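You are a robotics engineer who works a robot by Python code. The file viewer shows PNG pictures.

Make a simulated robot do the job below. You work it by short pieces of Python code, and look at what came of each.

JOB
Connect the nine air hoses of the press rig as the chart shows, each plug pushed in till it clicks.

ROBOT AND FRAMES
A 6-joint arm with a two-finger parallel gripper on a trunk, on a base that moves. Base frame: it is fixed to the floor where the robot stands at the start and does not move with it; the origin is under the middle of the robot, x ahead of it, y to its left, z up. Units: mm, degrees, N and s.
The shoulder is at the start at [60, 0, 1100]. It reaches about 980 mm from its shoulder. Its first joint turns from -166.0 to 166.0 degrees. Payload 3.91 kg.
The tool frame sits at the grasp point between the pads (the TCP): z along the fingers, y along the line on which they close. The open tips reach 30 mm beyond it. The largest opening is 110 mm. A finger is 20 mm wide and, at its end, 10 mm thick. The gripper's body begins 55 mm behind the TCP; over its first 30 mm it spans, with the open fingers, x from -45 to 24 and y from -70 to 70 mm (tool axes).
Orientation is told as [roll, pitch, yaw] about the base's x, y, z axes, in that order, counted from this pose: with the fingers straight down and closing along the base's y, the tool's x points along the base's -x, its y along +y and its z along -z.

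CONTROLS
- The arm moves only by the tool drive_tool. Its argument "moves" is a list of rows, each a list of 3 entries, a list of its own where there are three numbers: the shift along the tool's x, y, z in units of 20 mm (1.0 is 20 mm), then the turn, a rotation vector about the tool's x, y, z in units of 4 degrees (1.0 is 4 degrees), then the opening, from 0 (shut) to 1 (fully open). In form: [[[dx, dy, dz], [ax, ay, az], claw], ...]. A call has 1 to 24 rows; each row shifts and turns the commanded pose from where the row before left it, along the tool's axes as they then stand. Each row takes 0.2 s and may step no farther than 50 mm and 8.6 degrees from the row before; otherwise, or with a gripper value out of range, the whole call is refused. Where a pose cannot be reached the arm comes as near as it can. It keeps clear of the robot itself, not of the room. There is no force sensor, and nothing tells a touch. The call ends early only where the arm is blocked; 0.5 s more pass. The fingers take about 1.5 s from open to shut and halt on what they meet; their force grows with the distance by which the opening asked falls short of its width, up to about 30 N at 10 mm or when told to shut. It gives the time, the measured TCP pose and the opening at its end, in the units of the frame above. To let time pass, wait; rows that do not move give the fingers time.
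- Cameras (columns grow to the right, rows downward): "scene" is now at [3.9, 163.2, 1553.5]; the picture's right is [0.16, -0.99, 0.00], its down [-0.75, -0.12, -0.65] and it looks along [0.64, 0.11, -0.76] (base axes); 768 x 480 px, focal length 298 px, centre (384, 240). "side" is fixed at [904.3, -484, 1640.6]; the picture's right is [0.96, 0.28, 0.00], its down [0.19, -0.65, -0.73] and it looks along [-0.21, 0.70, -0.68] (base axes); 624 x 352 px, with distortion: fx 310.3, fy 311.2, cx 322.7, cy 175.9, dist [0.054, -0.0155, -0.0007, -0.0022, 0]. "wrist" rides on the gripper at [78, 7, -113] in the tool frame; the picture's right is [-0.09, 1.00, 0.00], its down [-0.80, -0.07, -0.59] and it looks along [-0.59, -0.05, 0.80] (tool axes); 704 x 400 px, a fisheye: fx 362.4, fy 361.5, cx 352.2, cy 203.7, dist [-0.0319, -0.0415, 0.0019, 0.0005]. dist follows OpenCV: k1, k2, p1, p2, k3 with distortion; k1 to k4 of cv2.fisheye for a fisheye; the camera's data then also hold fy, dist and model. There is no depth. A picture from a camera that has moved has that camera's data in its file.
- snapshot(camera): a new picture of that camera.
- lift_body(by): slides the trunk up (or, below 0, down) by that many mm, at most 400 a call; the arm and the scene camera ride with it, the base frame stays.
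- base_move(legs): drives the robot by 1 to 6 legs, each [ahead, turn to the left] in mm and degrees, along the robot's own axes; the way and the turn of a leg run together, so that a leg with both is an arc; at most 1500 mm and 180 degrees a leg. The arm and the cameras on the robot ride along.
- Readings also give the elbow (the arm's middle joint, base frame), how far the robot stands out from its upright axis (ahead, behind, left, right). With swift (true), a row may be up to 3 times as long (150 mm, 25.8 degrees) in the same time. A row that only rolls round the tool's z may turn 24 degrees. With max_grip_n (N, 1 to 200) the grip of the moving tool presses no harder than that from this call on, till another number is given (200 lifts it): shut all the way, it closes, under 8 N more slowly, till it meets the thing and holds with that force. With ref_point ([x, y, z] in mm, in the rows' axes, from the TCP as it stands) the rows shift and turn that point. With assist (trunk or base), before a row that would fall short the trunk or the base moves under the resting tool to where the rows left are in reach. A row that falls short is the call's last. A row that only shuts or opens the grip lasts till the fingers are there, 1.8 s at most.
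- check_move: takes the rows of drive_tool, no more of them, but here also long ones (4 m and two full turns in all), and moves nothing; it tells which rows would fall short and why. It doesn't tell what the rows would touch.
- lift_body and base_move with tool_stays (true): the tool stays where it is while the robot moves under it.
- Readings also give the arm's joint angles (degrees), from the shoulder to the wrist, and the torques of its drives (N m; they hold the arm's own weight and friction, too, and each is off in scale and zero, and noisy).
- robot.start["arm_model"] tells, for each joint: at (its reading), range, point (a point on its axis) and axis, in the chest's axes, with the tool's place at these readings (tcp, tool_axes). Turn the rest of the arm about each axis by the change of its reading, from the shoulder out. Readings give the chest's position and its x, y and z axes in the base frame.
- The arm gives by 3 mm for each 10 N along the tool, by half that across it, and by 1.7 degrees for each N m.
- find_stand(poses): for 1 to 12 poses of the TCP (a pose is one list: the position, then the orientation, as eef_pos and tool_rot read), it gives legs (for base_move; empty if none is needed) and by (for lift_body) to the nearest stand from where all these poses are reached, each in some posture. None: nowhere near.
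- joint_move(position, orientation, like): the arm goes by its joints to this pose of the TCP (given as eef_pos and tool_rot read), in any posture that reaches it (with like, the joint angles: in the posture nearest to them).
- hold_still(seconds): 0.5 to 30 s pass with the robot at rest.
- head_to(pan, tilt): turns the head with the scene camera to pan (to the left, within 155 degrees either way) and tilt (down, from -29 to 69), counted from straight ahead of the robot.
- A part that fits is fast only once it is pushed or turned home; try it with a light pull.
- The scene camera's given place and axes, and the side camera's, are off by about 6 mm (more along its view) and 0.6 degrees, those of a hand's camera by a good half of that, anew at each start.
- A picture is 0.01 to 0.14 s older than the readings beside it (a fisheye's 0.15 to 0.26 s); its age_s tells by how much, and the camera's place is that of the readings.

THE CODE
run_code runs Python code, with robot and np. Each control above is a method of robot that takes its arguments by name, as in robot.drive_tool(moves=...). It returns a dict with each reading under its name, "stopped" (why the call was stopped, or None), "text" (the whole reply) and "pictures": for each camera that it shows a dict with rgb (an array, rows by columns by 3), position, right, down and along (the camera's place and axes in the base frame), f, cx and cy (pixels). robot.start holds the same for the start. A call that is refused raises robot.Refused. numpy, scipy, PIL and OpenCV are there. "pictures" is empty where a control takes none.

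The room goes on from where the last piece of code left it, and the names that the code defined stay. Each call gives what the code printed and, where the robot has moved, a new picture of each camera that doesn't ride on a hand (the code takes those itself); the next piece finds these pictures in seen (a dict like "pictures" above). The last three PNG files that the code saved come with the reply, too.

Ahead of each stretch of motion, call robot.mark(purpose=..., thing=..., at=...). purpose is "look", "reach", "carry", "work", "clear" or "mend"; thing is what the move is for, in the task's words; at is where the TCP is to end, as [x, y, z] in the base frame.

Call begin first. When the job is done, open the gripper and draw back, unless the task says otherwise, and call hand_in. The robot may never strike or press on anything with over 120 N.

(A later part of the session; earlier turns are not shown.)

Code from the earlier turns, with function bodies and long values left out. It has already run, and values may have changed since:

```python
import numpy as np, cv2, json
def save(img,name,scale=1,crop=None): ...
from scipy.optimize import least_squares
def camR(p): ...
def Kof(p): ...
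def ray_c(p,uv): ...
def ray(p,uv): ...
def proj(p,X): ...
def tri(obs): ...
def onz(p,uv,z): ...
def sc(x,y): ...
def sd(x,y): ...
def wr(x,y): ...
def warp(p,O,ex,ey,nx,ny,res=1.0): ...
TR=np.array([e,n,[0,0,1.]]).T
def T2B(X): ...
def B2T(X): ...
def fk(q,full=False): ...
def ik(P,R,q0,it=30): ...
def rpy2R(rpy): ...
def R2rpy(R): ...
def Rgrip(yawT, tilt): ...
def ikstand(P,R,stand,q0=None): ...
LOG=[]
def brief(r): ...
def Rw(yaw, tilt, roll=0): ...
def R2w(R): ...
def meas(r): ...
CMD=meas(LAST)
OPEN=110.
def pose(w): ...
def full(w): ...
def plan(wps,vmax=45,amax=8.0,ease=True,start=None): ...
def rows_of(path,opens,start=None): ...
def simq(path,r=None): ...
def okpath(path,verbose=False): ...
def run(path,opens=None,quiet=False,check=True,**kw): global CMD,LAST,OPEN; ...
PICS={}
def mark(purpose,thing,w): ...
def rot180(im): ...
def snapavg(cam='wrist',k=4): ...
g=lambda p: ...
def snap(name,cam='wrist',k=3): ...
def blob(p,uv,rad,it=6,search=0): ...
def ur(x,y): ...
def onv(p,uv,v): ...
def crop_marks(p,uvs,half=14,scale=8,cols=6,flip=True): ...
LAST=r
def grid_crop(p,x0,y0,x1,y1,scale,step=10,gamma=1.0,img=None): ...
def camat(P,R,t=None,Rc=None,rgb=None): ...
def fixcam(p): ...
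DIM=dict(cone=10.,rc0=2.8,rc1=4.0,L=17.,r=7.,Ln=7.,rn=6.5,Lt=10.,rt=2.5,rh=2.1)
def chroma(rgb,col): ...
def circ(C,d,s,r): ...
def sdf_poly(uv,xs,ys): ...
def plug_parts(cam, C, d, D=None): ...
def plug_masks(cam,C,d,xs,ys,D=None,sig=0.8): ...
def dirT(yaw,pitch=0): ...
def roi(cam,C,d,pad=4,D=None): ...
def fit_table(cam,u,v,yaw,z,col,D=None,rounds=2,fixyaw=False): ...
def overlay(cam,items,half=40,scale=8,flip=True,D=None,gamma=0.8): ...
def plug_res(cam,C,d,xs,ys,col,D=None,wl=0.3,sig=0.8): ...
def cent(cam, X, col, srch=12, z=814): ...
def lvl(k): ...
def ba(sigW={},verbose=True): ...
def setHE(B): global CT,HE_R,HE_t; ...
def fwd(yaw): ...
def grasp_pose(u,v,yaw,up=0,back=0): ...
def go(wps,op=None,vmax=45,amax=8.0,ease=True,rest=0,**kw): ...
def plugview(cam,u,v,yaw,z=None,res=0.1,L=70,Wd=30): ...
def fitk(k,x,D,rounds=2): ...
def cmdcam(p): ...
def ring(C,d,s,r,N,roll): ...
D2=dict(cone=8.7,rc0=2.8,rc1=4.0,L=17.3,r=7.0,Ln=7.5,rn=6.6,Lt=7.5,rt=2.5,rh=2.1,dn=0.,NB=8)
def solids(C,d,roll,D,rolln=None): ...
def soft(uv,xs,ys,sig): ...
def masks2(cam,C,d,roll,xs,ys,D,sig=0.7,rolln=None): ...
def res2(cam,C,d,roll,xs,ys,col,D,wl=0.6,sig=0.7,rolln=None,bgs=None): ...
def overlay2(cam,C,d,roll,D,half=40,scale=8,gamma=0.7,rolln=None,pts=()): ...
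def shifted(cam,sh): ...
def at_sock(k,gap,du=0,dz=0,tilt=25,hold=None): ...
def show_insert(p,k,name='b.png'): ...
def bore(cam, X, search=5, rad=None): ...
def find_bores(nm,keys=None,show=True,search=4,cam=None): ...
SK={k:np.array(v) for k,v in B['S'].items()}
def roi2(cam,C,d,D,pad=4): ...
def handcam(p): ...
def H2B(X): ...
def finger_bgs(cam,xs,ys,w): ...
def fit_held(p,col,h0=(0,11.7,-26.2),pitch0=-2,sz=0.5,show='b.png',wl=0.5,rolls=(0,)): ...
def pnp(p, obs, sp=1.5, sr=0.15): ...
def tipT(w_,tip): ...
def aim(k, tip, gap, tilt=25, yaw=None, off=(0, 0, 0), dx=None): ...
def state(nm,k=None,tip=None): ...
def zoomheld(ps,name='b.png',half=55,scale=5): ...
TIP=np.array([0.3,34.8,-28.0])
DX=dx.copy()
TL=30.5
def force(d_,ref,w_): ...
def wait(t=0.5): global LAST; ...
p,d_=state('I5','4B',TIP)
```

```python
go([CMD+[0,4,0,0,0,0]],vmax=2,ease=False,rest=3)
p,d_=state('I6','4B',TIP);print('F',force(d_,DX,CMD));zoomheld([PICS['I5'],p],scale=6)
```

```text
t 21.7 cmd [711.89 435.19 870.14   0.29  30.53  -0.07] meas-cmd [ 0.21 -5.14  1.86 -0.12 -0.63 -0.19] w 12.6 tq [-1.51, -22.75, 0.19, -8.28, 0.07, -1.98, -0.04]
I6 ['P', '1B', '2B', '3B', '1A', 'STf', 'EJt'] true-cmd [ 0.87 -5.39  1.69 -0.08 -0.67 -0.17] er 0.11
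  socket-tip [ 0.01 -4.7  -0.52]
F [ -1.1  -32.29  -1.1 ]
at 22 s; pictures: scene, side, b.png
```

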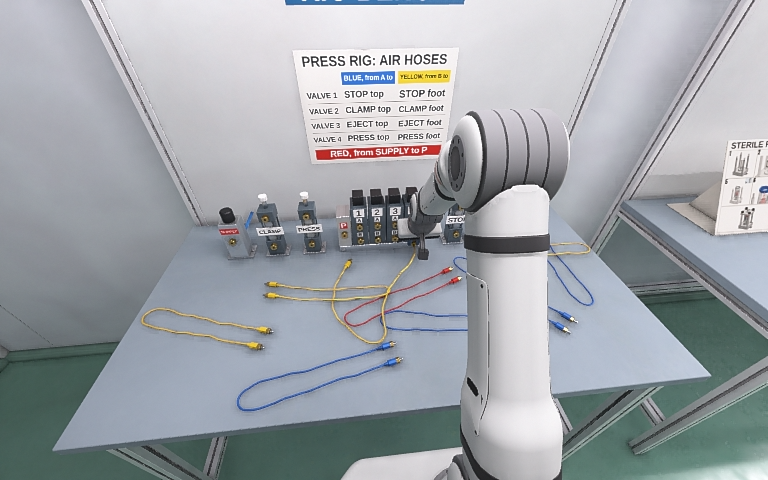

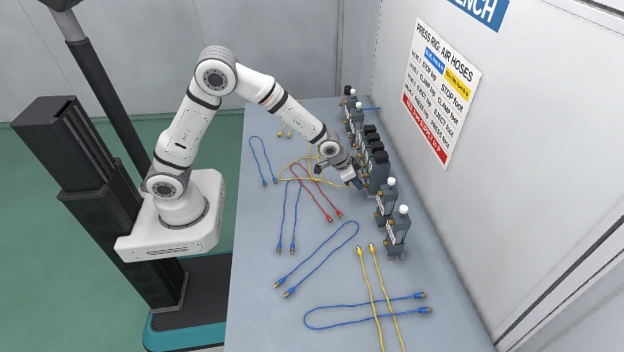

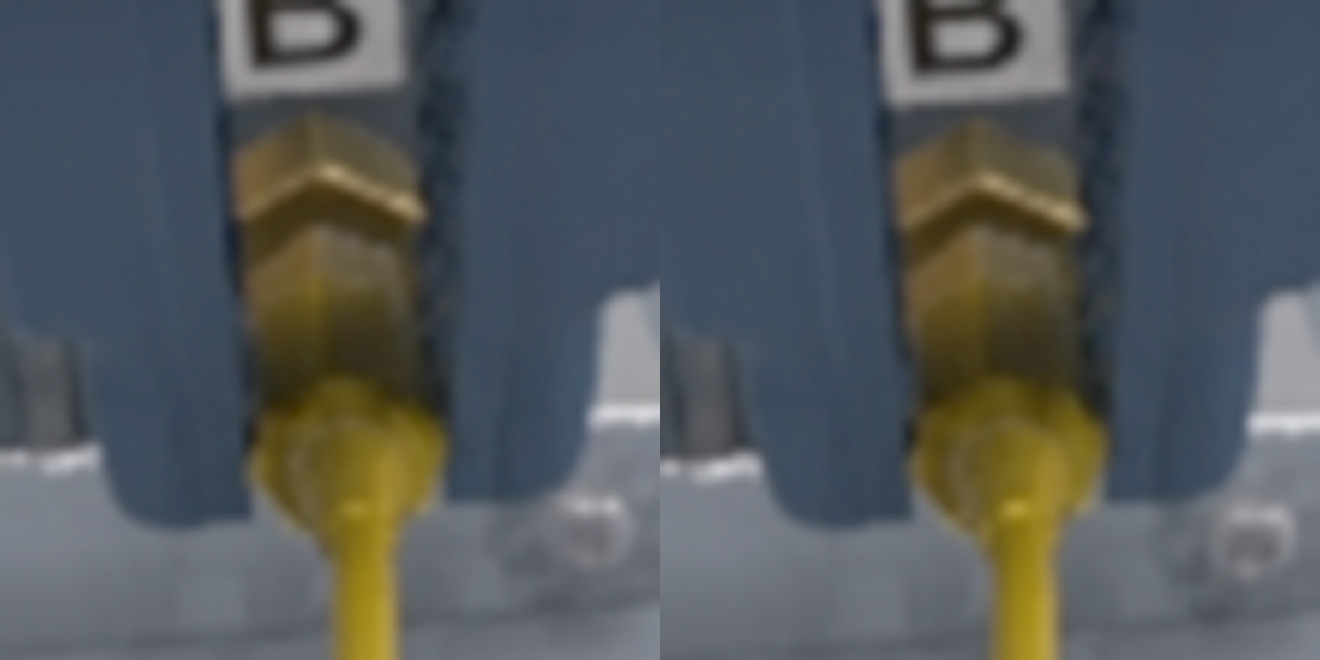

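```python
go([CMD+[0,4,0,0,0,0]],vmax=2,ease=False,rest=3)
p,d_=state('I7','4B',TIP);print('F',force(d_,DX,CMD));zoomheld([PICS['I6'],p],scale=6)
```

```text
t 22.8 cmd [711.89 439.19 870.14   0.29  30.53  -0.07] meas-cmd [ 1.54 -4.25  0.86  0.03 -0.63 -0.11] w 12.6 tq [-1.24, -22.83, -0.08, -8.29, 0.04, -2.02, -0.04]
I7 ['P', '1B', '2B', '3B', '1A', 'STf', 'EJf', 'EJt'] true-cmd [ 0.99 -4.73  1.53  0.02 -0.59 -0.15] er 7.30
  socket-tip [-0.03 -9.4  -0.41]
F [ -0.27 -28.66  -0.78]
at 23 s; pictures: scene, side, b.png
```

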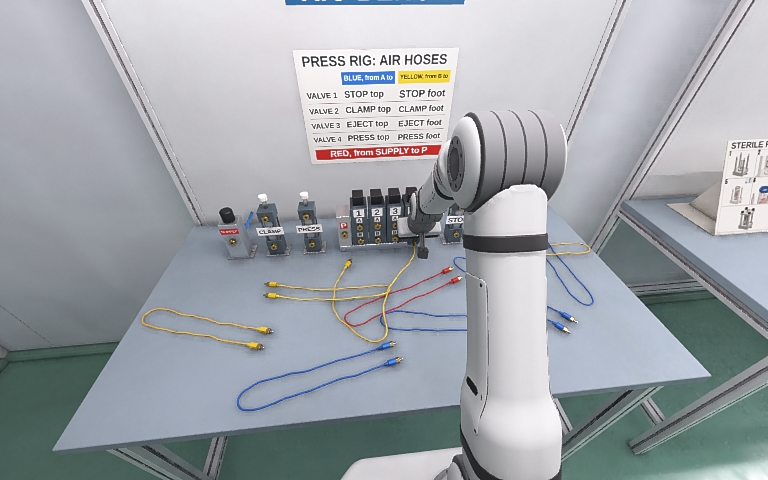

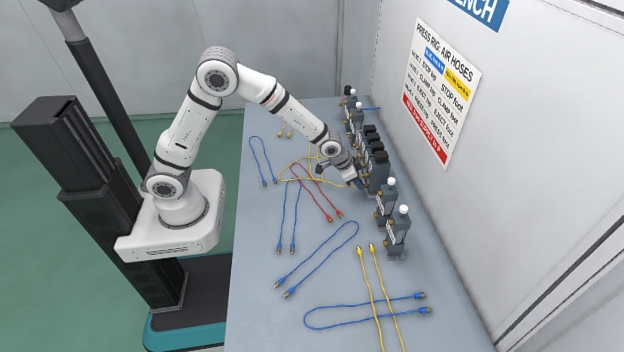

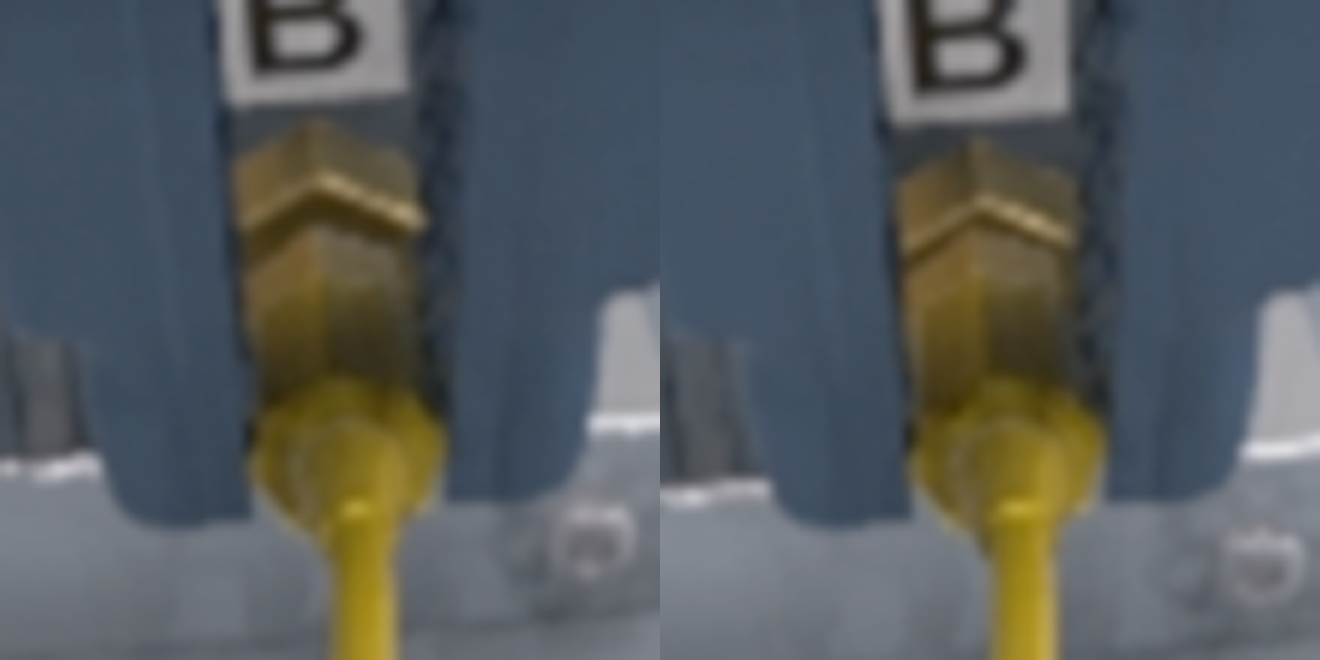

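```python
def pnp(p,obs,sp=1.5,sr=0.15):
    obs=dict(obs)
    while True:
        ks=list(obs)
        if not ks: return np.zeros(6),9
        X=T2B(np.array([SK[k] for k in ks]));U=np.array([obs[k] for k in ks])
        def f(x): return np.r_[((proj(camat(*pose(p['cmd']+x)),X)-U)/0.12).ravel(),x[:3]/sp,x[3:]/sr]
        so=least_squares(f,np.zeros(6),loss='soft_l1',f_scale=2);er=np.abs(so.fun[:-6]).reshape(-1,2).max(1)*0.12
        if er.max()>0.8 and len(ks)>2: obs.pop(ks[er.argmax()]);continue
        return so.x,er.max()
go([CMD+[0,4,0,0,0,0]],vmax=2,ease=False,rest=3)
p,d_=state('I8','4B',TIP);print('F',force(d_,DX,CMD));zoomheld([PICS['I7'],p],scale=6)
```

```text
t 23.9 cmd [711.89 443.19 870.14   0.29  30.53  -0.07] meas-cmd [ 1.57 -7.94  1.26  0.14 -1.23 -0.11] w 12.6 tq [-1.14, -24.95, -0.01, -12.04, 0.13, -3.69, -0.08]
I8 ['2B', '3B', '1A', 'EJf'] true-cmd [ 1.3  -3.18  0.61  1.99 -2.15  0.45] er 0.13
  socket-tip [  1.17 -14.23   1.51]
F [  1.8  -21.    -2.38]
at 24 s; pictures: scene, side, b.png
```

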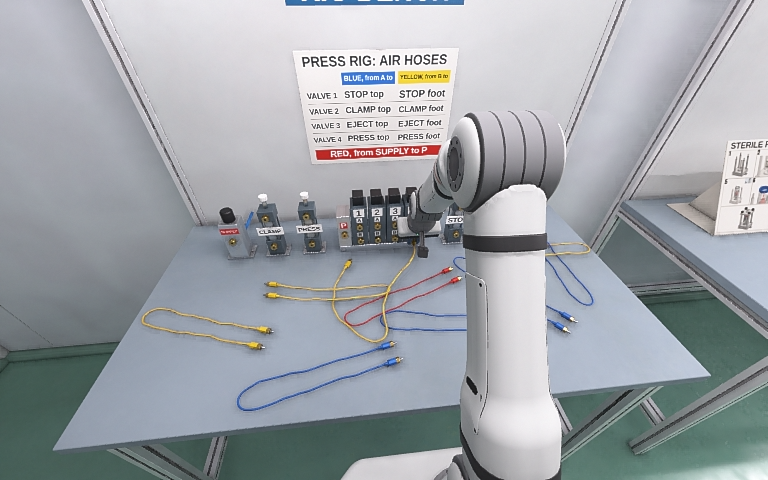

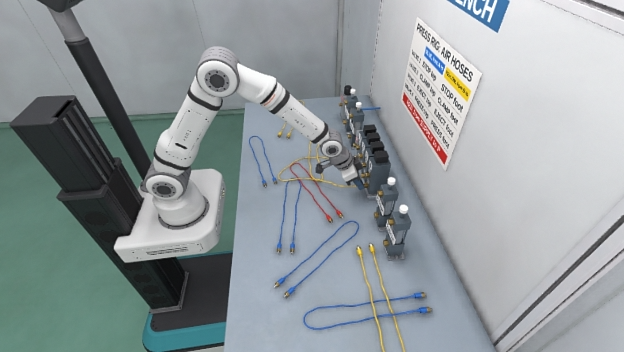

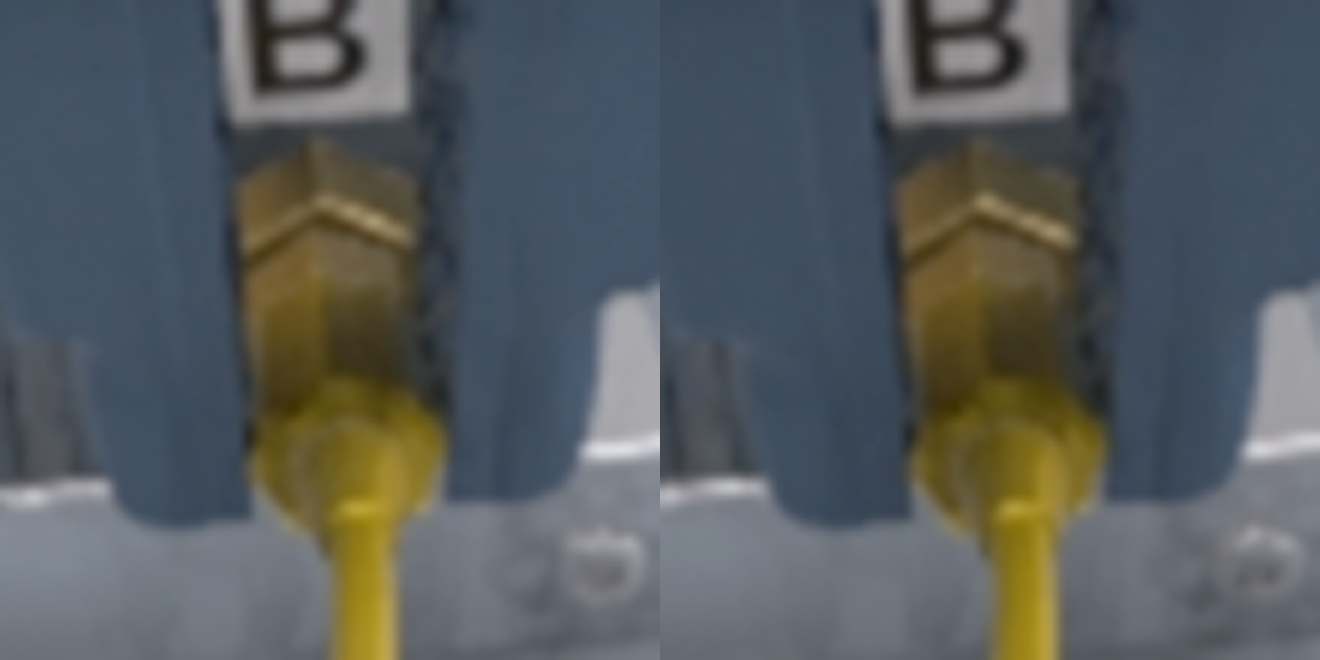

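```python
def state(nm,k=None,tip=None,guess=None):
    p=snap(nm);m=p['meas'].copy();m[3]=p['cmd'][3]+(m[3]-p['cmd'][3]+180)%360-180
    q=dict(p);q['cmd']=m
    o=find_bores(nm,show=False,search=3.5,cam=cmdcam(q),keys=[s_ for s_ in SK if s_ not in DONE and s_!=k])
    d_,er=pnp(q,o,sp=1.0,sr=0.15);p['true']=m+d_;d_=p['true']-p['cmd'];p['dx']=d_;p['bores']=o
    print(nm,list(o),'true-cmd',d_,'er %.2f'%er,('socket-tip %s'%(SK[k]-tipT(p['true'],tip)) if k else ''))
    return p,d_
DONE=set()
mark('work','yellow hose, light pull on the plug in valve 4 port B',[711.9,427.8,871.5])
go([np.r_[711.9,427.8,871.5,CMD[3:]]],vmax=6,ease=False,rest=3)
p,d_=state('I9','4B',TIP);zoomheld([PICS['I8'],p],scale=6)
```

```text
t 25.3 cmd [711.9  427.8  871.5    0.29  30.53  -0.07] meas-cmd [ 1.64 -0.16  1.7  -0.12 -0.23 -0.19] w 12.6 tq [-1.82, -24.51, 0.0, -5.87, 0.02, -0.65, -0.02]
I9 ['P', '1B', '2B', '3B', '1A', 'STf', 'EJf', 'EJt'] true-cmd [ 0.89 -0.03  0.15 -0.13 -0.23 -0.2 ] er 0.13 socket-tip [-0.06 -2.86 -0.63]
at 25 s; pictures: scene, side, b.png
```

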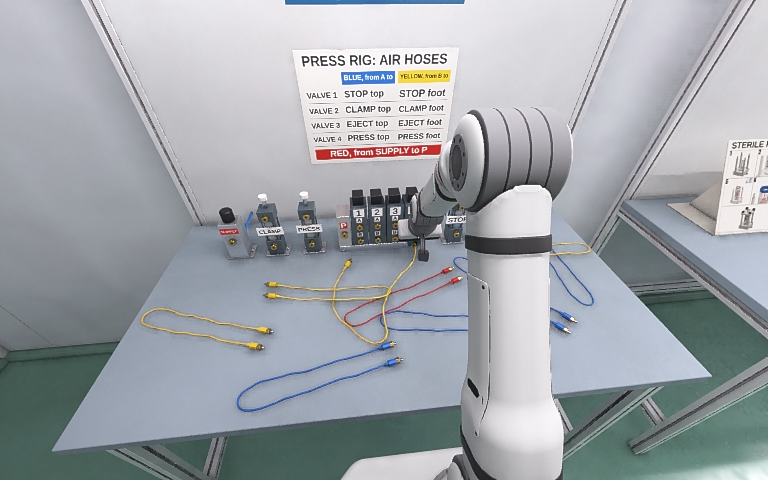

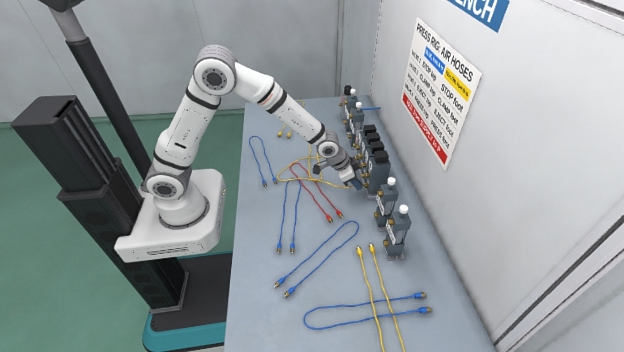

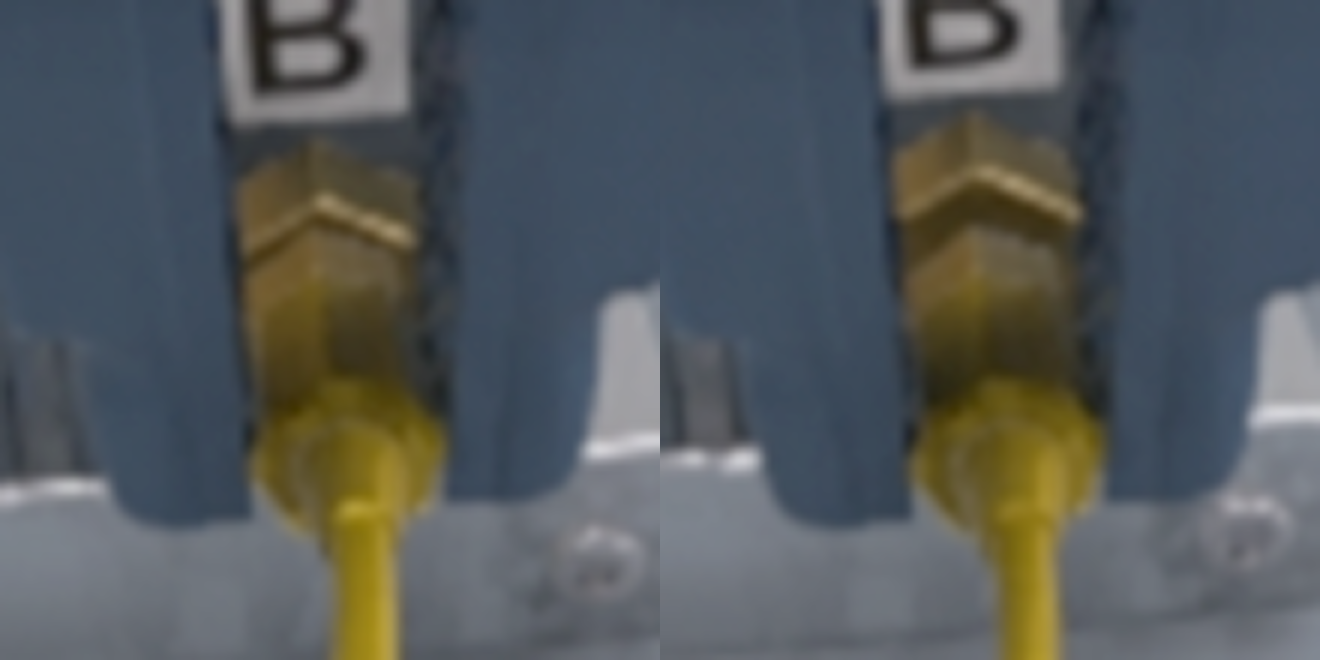

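```python
TIP=np.array([0.3,34.75,-28.55]);SEAT=9.4
mark('mend','yellow hose, plug into valve 4 port B again',aim('4B',TIP,-SEAT,TL,dx=DX))
go([aim('4B',TIP,5,TL,dx=DX)],vmax=5,ease=False,rest=2)
p,d_=state('J1','4B',TIP);DX=d_.copy()
mark('work','yellow hose, plug into valve 4 port B',aim('4B',TIP,-SEAT,TL,dx=DX))
go([aim('4B',TIP,-SEAT-8,TL,dx=DX)],vmax=4,ease=False,rest=2)
p,d_=state('J2','4B',TIP)
go([aim('4B',TIP,-SEAT+2,TL,dx=DX)],vmax=5,ease=False,rest=2)
p,d_=state('J3','4B',TIP);zoomheld([PICS['J1'],PICS['J2'],p],scale=4)
```

```text
t 26.2 cmd [711.93 419.18 871.59   0.29  30.53  -0.07] meas-cmd [-0.54 -0.44  1.21  0.03 -0.13 -0.11] w 12.6 tq [-0.73, -21.21, 0.13, -5.21, -0.03, -0.45, 0.03]
J1 ['P', '1B', '2B', '3B', '1A', 'STf', 'EJf', 'EJt'] true-cmd [ 0.01 -0.53  0.41 -0.01 -0.19 -0.12] er 0.09 socket-tip [ 0.91  6.24 -0.45]
t 27.9 cmd [712.84 442.75 871.03   0.31  30.69   0.12] meas-cmd [ 0.08 -7.48  1.17  0.06 -0.89  0.31] w 12.5 tq [-0.78, -22.88, 0.1, -11.38, 0.09, -3.31, -0.05]
J2 ['P', '1B', '2B', '3B', '1A', 'STf', 'EJf', 'EJt'] true-cmd [ 0.46 -8.33  1.49  0.   -0.9   0.2 ] er 0.08 socket-tip [-0.21 -9.29 -0.61]
t 29.0 cmd [712.89 432.75 871.03   0.31  30.69   0.12] meas-cmd [-0.04  2.12  0.67 -0.08  0.21  0.05] w 12.5 tq [-0.83, -23.23, -0.02, -4.34, 0.0, -0.16, -0.03]
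J3 ['P', '1B', '2B', '3B', '1A', 'STf', 'EJf', 'EJt'] true-cmd [ 0.38  1.21  0.92 -0.02  0.14  0.14] er 0.09 socket-tip [-0.22 -9.29 -0.72]
at 29 s; pictures: scene, side, b.png
```

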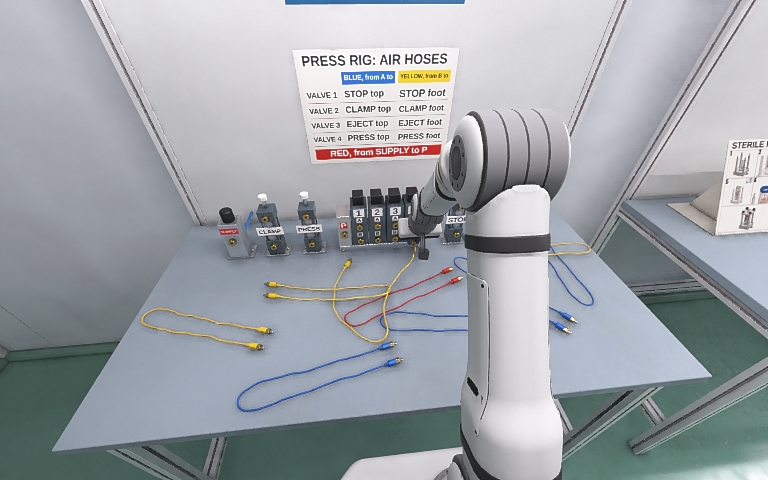

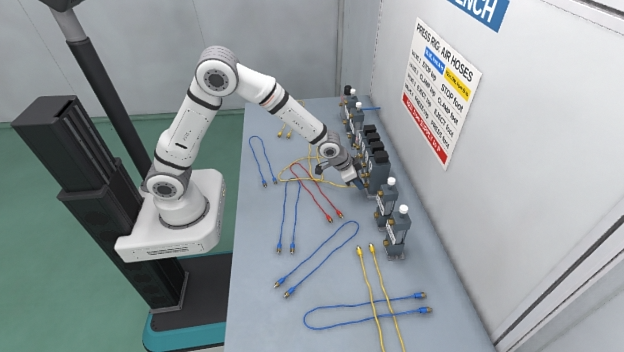

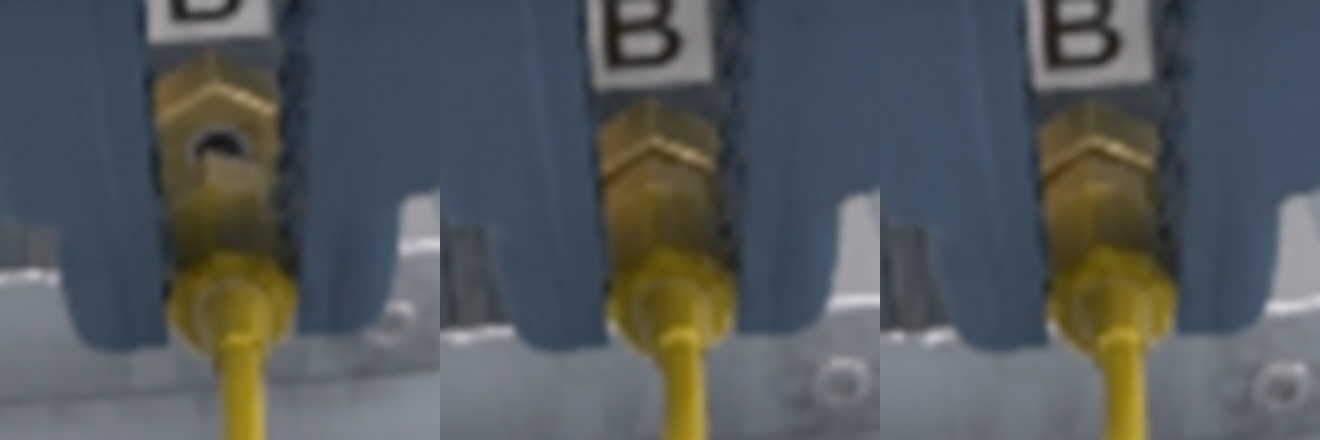

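```python
mark('work','yellow hose, light pull on the plug in valve 4 port B',CMD+[0,-1.8,0.5,0,0,0])
go([CMD+[0,-1.8,0.5,0,0,0]],vmax=1,ease=False,rest=2)
p,d_=state('J4','4B',TIP);zoomheld([PICS['J3'],p],scale=5)
```

```text
t 30.0 cmd [712.89 430.95 871.53   0.31  30.69   0.12] meas-cmd [ 0.68  3.81 -0.93 -0.03  0.51  0.14] w 12.5 tq [-0.93, -22.49, -0.01, -2.49, 0.0, 0.7, -0.04]
J4 ['P', '1B', '2B', '3B', '1A', 'STf', 'EJf', 'EJt'] true-cmd [ 0.36  2.86  0.26 -0.04  0.42  0.11] er 0.10 socket-tip [-0.24 -9.26 -0.74]
at 30 s; pictures: scene, side, b.png
```

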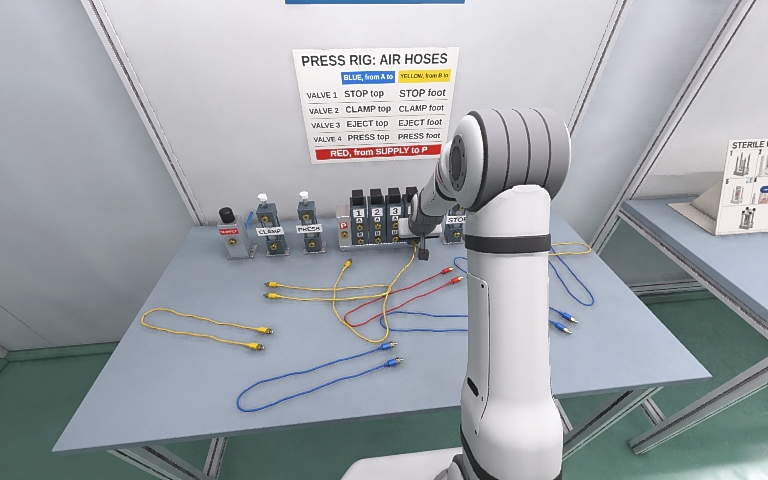

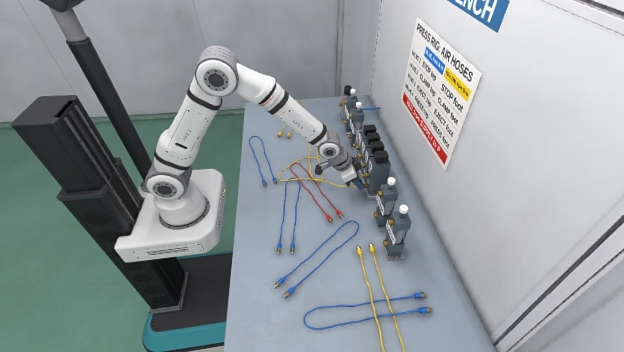

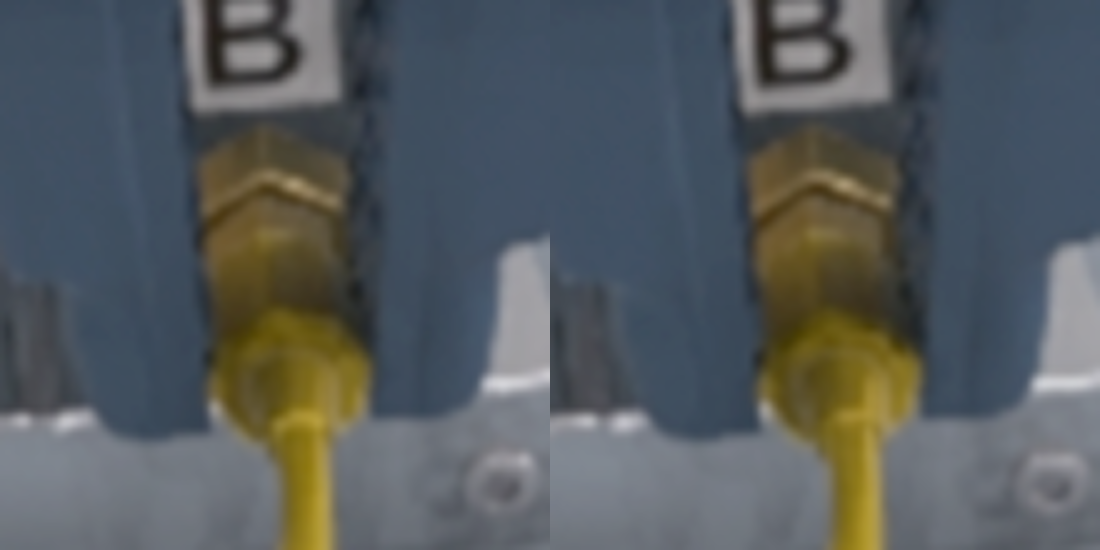

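```python
ZTAB=798.2;ZP=804.7
def zc(pitch): return ZP+(16.5*np.sin(np.radians(-pitch)) if pitch<0 else 9*np.sin(np.radians(pitch)))*0.8
def fit_lying(cam,u,v,yaw,col,show=None,coarse=True,z=None,pitch0=0.):
    if coarse:
        x,_=fit_table(cam,u,v,yaw,z or ZP,col);u,v,yaw=x
    zf=(lambda p_: z) if z else zc
    xs,ys=roi2(cam,T2B([u,v,zf(pitch0)]),dirT(yaw,pitch0),D2,4);best=None
    for rl,rn in((0,0),(22,30)):
        def f(x): return np.r_[res2(cam,T2B([x[0],x[1],zf(x[3])]),dirT(x[2],x[3]),x[4],xs,ys,col,D2,wl=0.6,rolln=x[5]),(x[3]-pitch0)*4,(x[4]-rl)*.3,(x[5]-rn)*.3]
        so=least_squares(f,[u,v,yaw,pitch0-0.5,rl,rn],x_scale=[1,1,4,4,10,10],max_nfev=20)
        if best is None or so.cost<best.cost: best=so
    x=best.x;print('lying',x,'rms %.1f'%np.sqrt(2*best.cost/len(xs)))
    if show: save(overlay2(cam,T2B([x[0],x[1],zf(x[3])]),dirT(x[2],x[3]),x[4],D2,55,7,rolln=x[5]),show)
    return x
DIM.update(cone=8,L=18,r=6.3,Ln=7.5,rn=6.0,Lt=8)
def truecam(p): return camat(*pose(p.get('true',p['cmd'])),rgb=p['rgb'])
def box_pts(x,y,z,st=8):
    g=[np.linspace(a_,b_,max(2,int(abs(b_-a_)/st)+1)) for a_,b_ in(x,y,z)]
    P=np.array(np.meshgrid(*g)).reshape(3,-1).T
    return P[np.any([(np.abs(P[:,i]-g[i][0])<1e-6)|(np.abs(P[:,i]-g[i][-1])<1e-6) for i in range(3)],0)]
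BODY=np.vstack([box_pts((-45,24),(-32,32),(-85,-55)),box_pts((-24,24),(-70,70),(-85,-55)),box_pts((-45,35),(-62,62),(-125,-85)),box_pts((66,116),(-16,30),(-152,-100)),box_pts((-48,48),(-55,55),(-255,-125),14)])
def hand_pts(w):
    return np.vstack([BODY]+[box_pts((-10,10),sorted((s_*w/2,s_*(w/2+10))),(5,30),5) for s_ in(1,-1)]+[box_pts((-10,10),sorted((s_*w/2,s_*(w/2+17))),(-55,5),6) for s_ in(1,-1)])
def rig_boxes():
    bx={'valves':((488,474,790),(740,565,1012)),'valvebase':((486,470,790),(742,570,826)),'wall':((-500,652,0),(2000,700,2000))}
    for k in('CLf','PRf','STf','EJf','SUP'):
        u_,v_,_=SK[k];bx[k[:2]]=((u_-24,v_+9,790),(u_+24,v_+75,1030));bx[k[:2]+'lab']=((u_-38,v_+6,882),(u_+38,v_+14,915));bx[k[:2]+'pl']=((u_-34,v_+4,790),(u_+34,v_+85,807))
    for k,X in SK.items(): bx[k]=(X-[9,0,9.5],X+[9,14,9.5])
    for k in DONE: bx['plug'+k]=(SK[k]-[7,34,7],SK[k]+[7,0,7])
    return bx
def clearance(path,w=None,skip=()):
    H=hand_pts(OPEN if w is None else w);best={};zmin=1e9
    bx={k:v for k,v in rig_boxes().items() if k not in skip}
    for w_ in path:
        P,R=pose(w_);X=B2T(H@R.T+P);zmin=min(zmin,X[:,2].min())
        for k,(lo,hi) in bx.items():
            d_=np.linalg.norm(np.maximum(np.maximum(np.array(lo)-X,X-np.array(hi)),0),axis=1).min();best[k]=min(best.get(k,1e9),d_)
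    return [(k,round(float(v),1)) for k,v in sorted(best.items(),key=lambda t:t[1])[:3]],round(float(zmin-ZTAB),1)
cam=truecam(PICS['J4']);g_=B2T(onz(cam,(665,73),ZP));print(g_)
xl=fit_lying(cam,513.9,411.5,-29.7,'y',show='a.png')
pre=grasp_pose(*xl[:3],up=28,back=8)
NEU=aim('4B',TIP,-SEAT,TL,dx=DX)+[0,0,0.6,0,0,0]
wps=[NEU+[0,-14,26,0,0,0],[620,385,905,-12,27],pre]
print(clearance(plan(wps,start=NEU),28),clearance([grasp_pose(*xl[:3])],28),okpath(plan(wps,start=NEU),True))
```

```text
[503.43 420.24 804.7 ]
lying [513.01 413.23 -33.04   3.49  -5.32   8.18] rms 12.5
rows 8 qmin [-26.49  21.57  97.8  -34.95  13.85  -4.47] qmax [  1.19  34.72 112.91   3.41  39.62  85.37] dq [ 5.87  4.45  4.51 13.63  5.64 22.55] err 0.0
([('4B', 17.1), ('4A', 20.9), ('valves', 22.9)], 29.4) ([('PRlab', 26.5), ('PR', 31.4), ('P', 33.4)], 1.4) True
at 30 s; pictures: a.png
```

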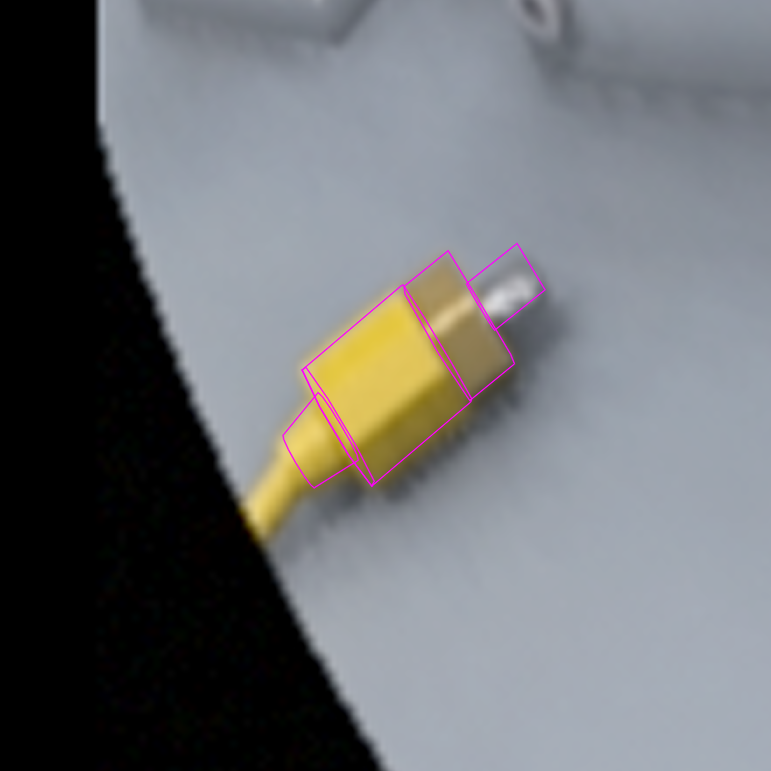

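```python
def release(k,neu,thing):
    mark('clear',thing,neu+[0,-14,26,0,0,0])
    run([neu,neu],[0,28],quiet=True);DONE.add(k)
release('4B',NEU,'yellow hose, plug in valve 4 port B')
mark('reach','yellow hose, second plug',grasp_pose(*xl[:3]))
go(wps,vmax=40,rest=2)
p,d_=state('K1');cam=truecam(p)
xl=fit_lying(cam,*xl[:3],'y',show='b.png');save(rot180(p['rgb']),'a.png',2)
```

```text
t 33.2 cmd [502.32 396.8  859.   -33.04  25.     0.  ] meas-cmd [-1.19 -0.62  1.4   0.11  0.    0.09] w 28.6 tq [-0.62, -24.01, -0.14, -5.29, -0.21, -0.1, -0.08]
K1 ['PRf', 'PRt'] true-cmd [-1.03 -1.2   0.34  0.12 -0.2   0.26] er 0.05 
lying [514.05 412.38 -28.41  -0.26  29.81  41.08] rms 8.8
at 33 s; pictures: scene, side, b.png, a.png
```

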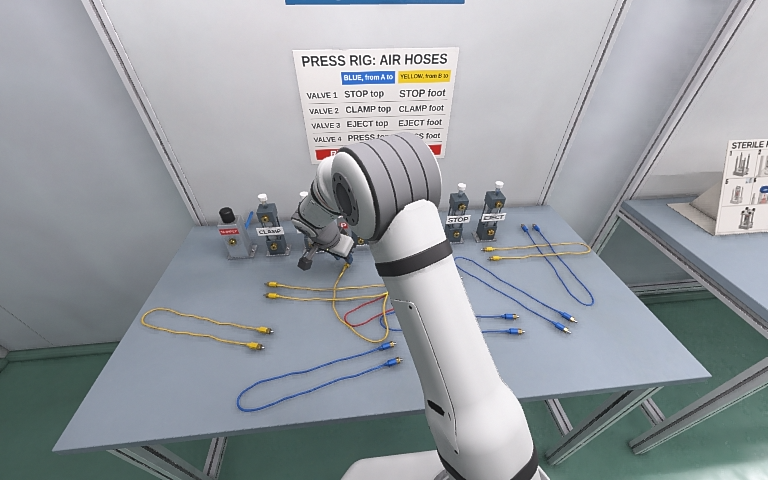

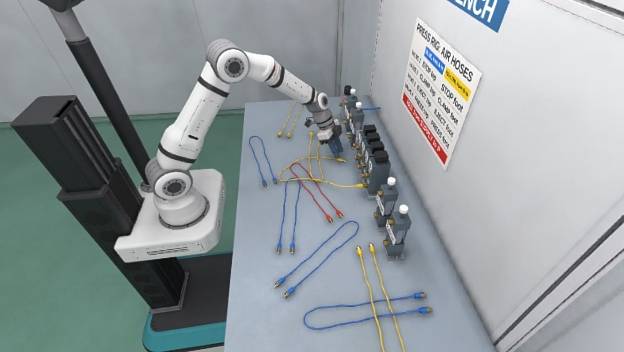

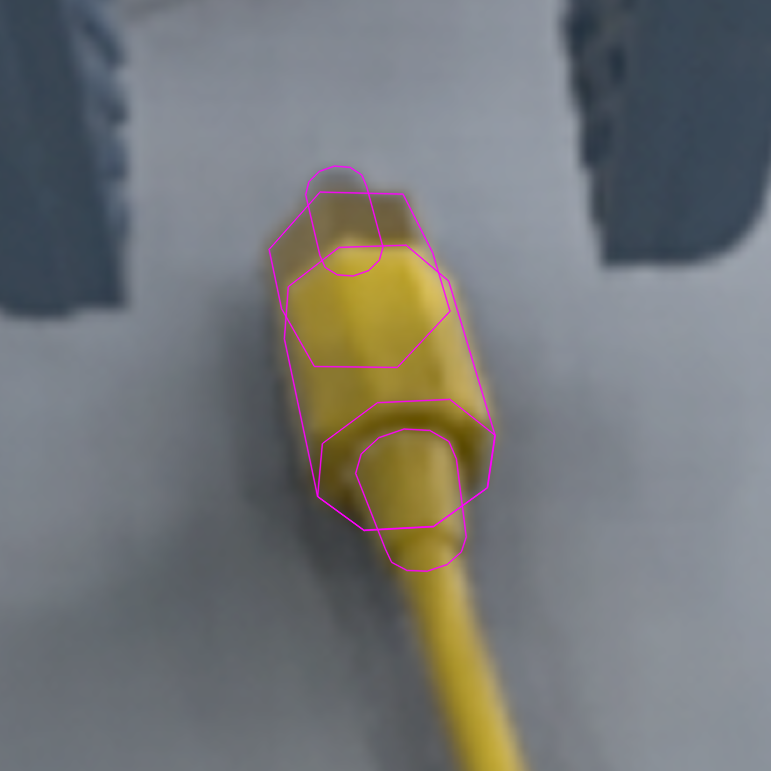

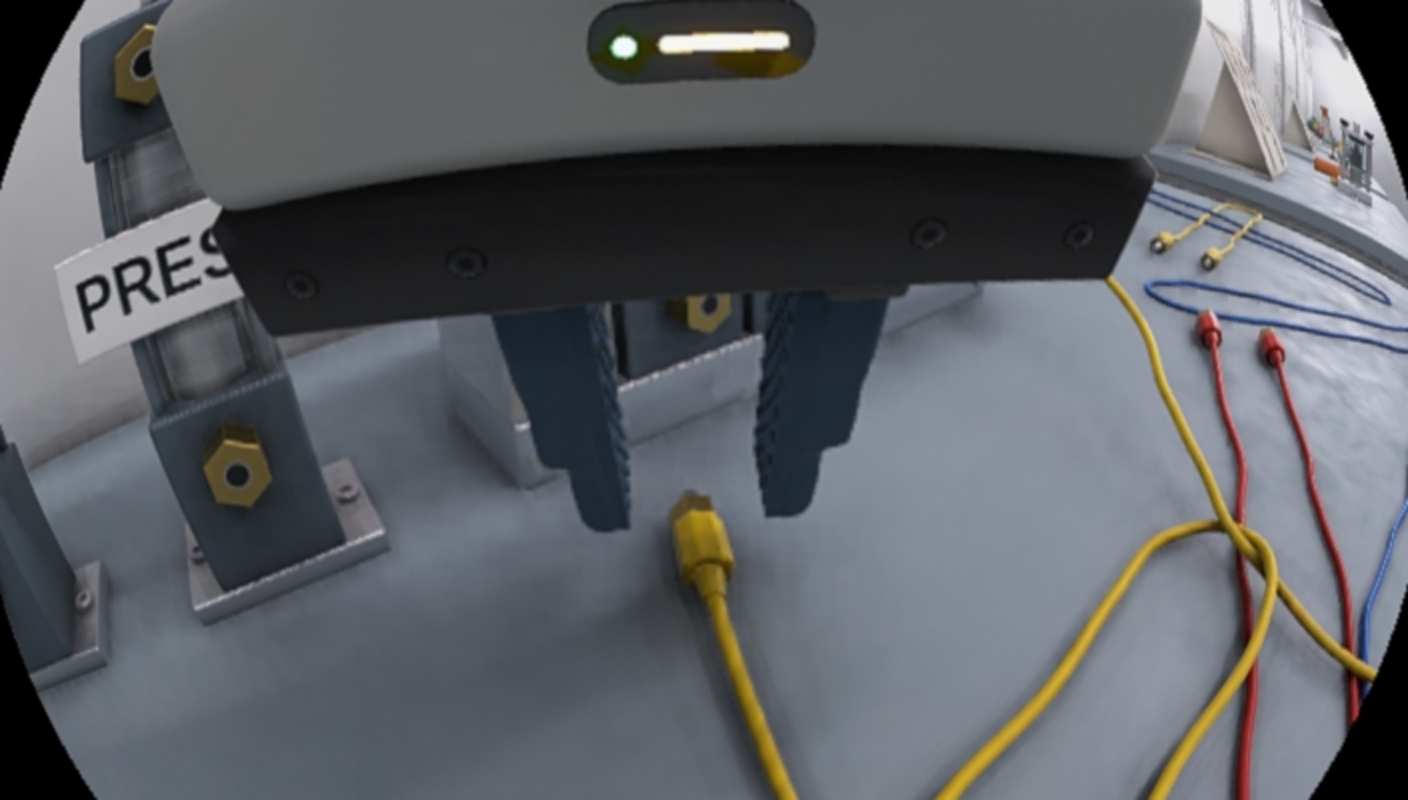

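```python
def pick(xl,col,name,thing,zg=None,sg=0):
    G=grasp_pose(*xl[:3],back=sg)
    if zg is not None: G[2]=zg
    print('clear',clearance([G]))
    mark('reach',thing,G)
    path=plan([G],vmax=14);run(path+[G,G],[OPEN]*len(path)+[0,0])
    p=snap(name)
    x,tip=fit_held(p,col,h0=(0.2,11.0+sg,zc(xl[3])-G[2]-0.2),pitch0=xl[3]-0.3,rolls=(0,25),show='b.png')
    return x,tip
xh,tip=pick(xl,'y','K2','yellow hose, second plug')
```

```text
clear ([('PRlab', 32.8), ('P', 35.9), ('PR', 37.1)], 1.4)
t 35.2 cmd [508.53 402.18 831.   -28.41  25.     0.  ] meas-cmd [-0.59 -1.61  2.6  -0.44 -0.1  -0.18] w 12.0 tq [-0.6, -24.78, 0.11, -4.66, -0.18, -0.01, 0.02]
held: C [  0.36  13.63 -26.79] yaw,pitch [0.47 0.03] roll [27.3  43.77] tip [  0.15  39.13 -26.78] rms 9.5
at 35 s; pictures: scene, side, b.png
```

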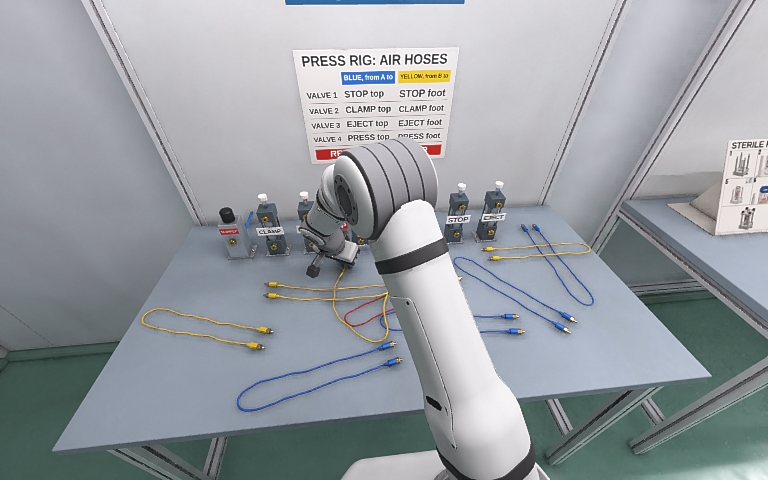

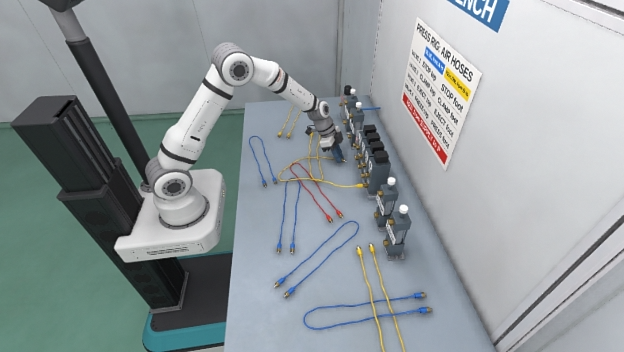

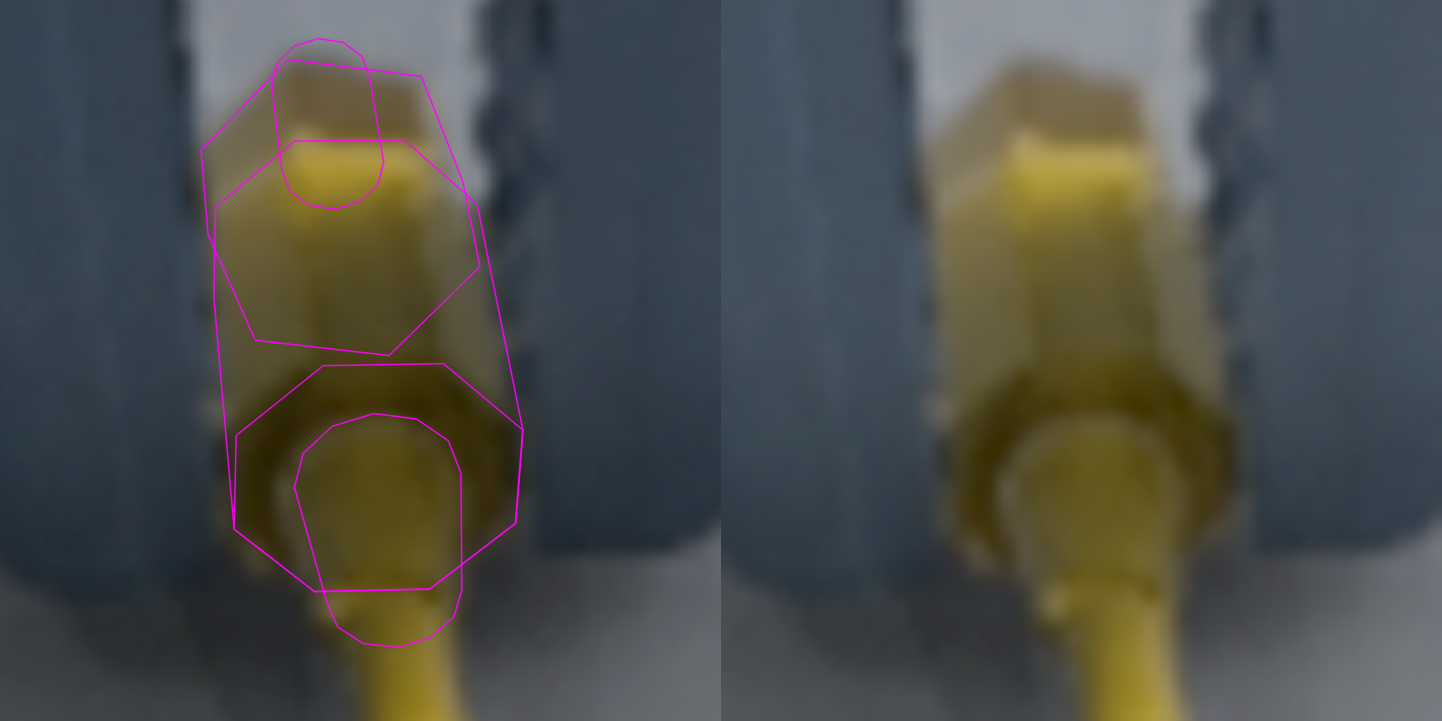

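```python
p,d_=state('K2')
cz=804.4-p['true'][2];print('centre z in hand',cz)
xh,tip=fit_held(p,'y',h0=(0.2,13.5,cz),pitch0=0,sz=0.1,rolls=(25,),show=None)
TIP=tip.copy();TIP[0]=0.25;TL=25-xh[4]
k='PRf'
wps=[CMD+[-4,-4,28,3,0,0],aim(k,TIP,30,TL,off=(22,0,10),yaw=-5),aim(k,TIP,7,TL)]
print(clearance(plan(wps)),clearance([aim(k,TIP,-SEAT,TL)]))
mark('carry','yellow hose, plug to PRESS foot',aim(k,TIP,0,TL))
go(wps,vmax=25,rest=2)
p,d_=state('K3',k,TIP);save(rot180(p['rgb']),'a.png',2);zoomheld([PICS['K2'],p],scale=6)
b_=bore(truecam(p),SK[k]);print(b_,proj(truecam(p),T2B(SK[k])))
```

```text
K2 ['PRf'] true-cmd [-0.86 -2.01  1.45 -0.42 -0.1  -0.23] er 0.01 
centre z in hand -28.051351167629832
held: C [  0.44  15.55 -28.06] yaw,pitch [0.56 0.65] roll [27.3  44.12] tip [  0.19  41.04 -27.77] rms 10.1
([('PRf', 26.2), ('PRt', 29.1), ('PR', 35.2)], 19.8) ([('PRf', 9.8), ('PRt', 12.7), ('PR', 18.8)], 44.9)
t 37.3 cmd [412.45 413.23 874.55   0.3   24.35   0.  ] meas-cmd [ 0.04  0.22  0.05 -0.15  0.15  0.27] w 12.1 tq [-1.03, -25.8, 0.09, -5.38, -0.17, -0.36, 0.03]
K3 ['SUP', 'CLf', 'P', '1B', '2B', '3B', '1A', '2A', '3A', '4A'] true-cmd [ 0.53  0.21  1.08 -0.16  0.1   0.24] er 0.16 socket-tip [-0.56  6.74 -1.15]
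(array([361.97, 193.05]), np.float32(2.6340072), np.float32(53.0), np.float32(0.8181818)) [361.74 192.39]
at 37 s; pictures: scene, side, a.png, b.png
```

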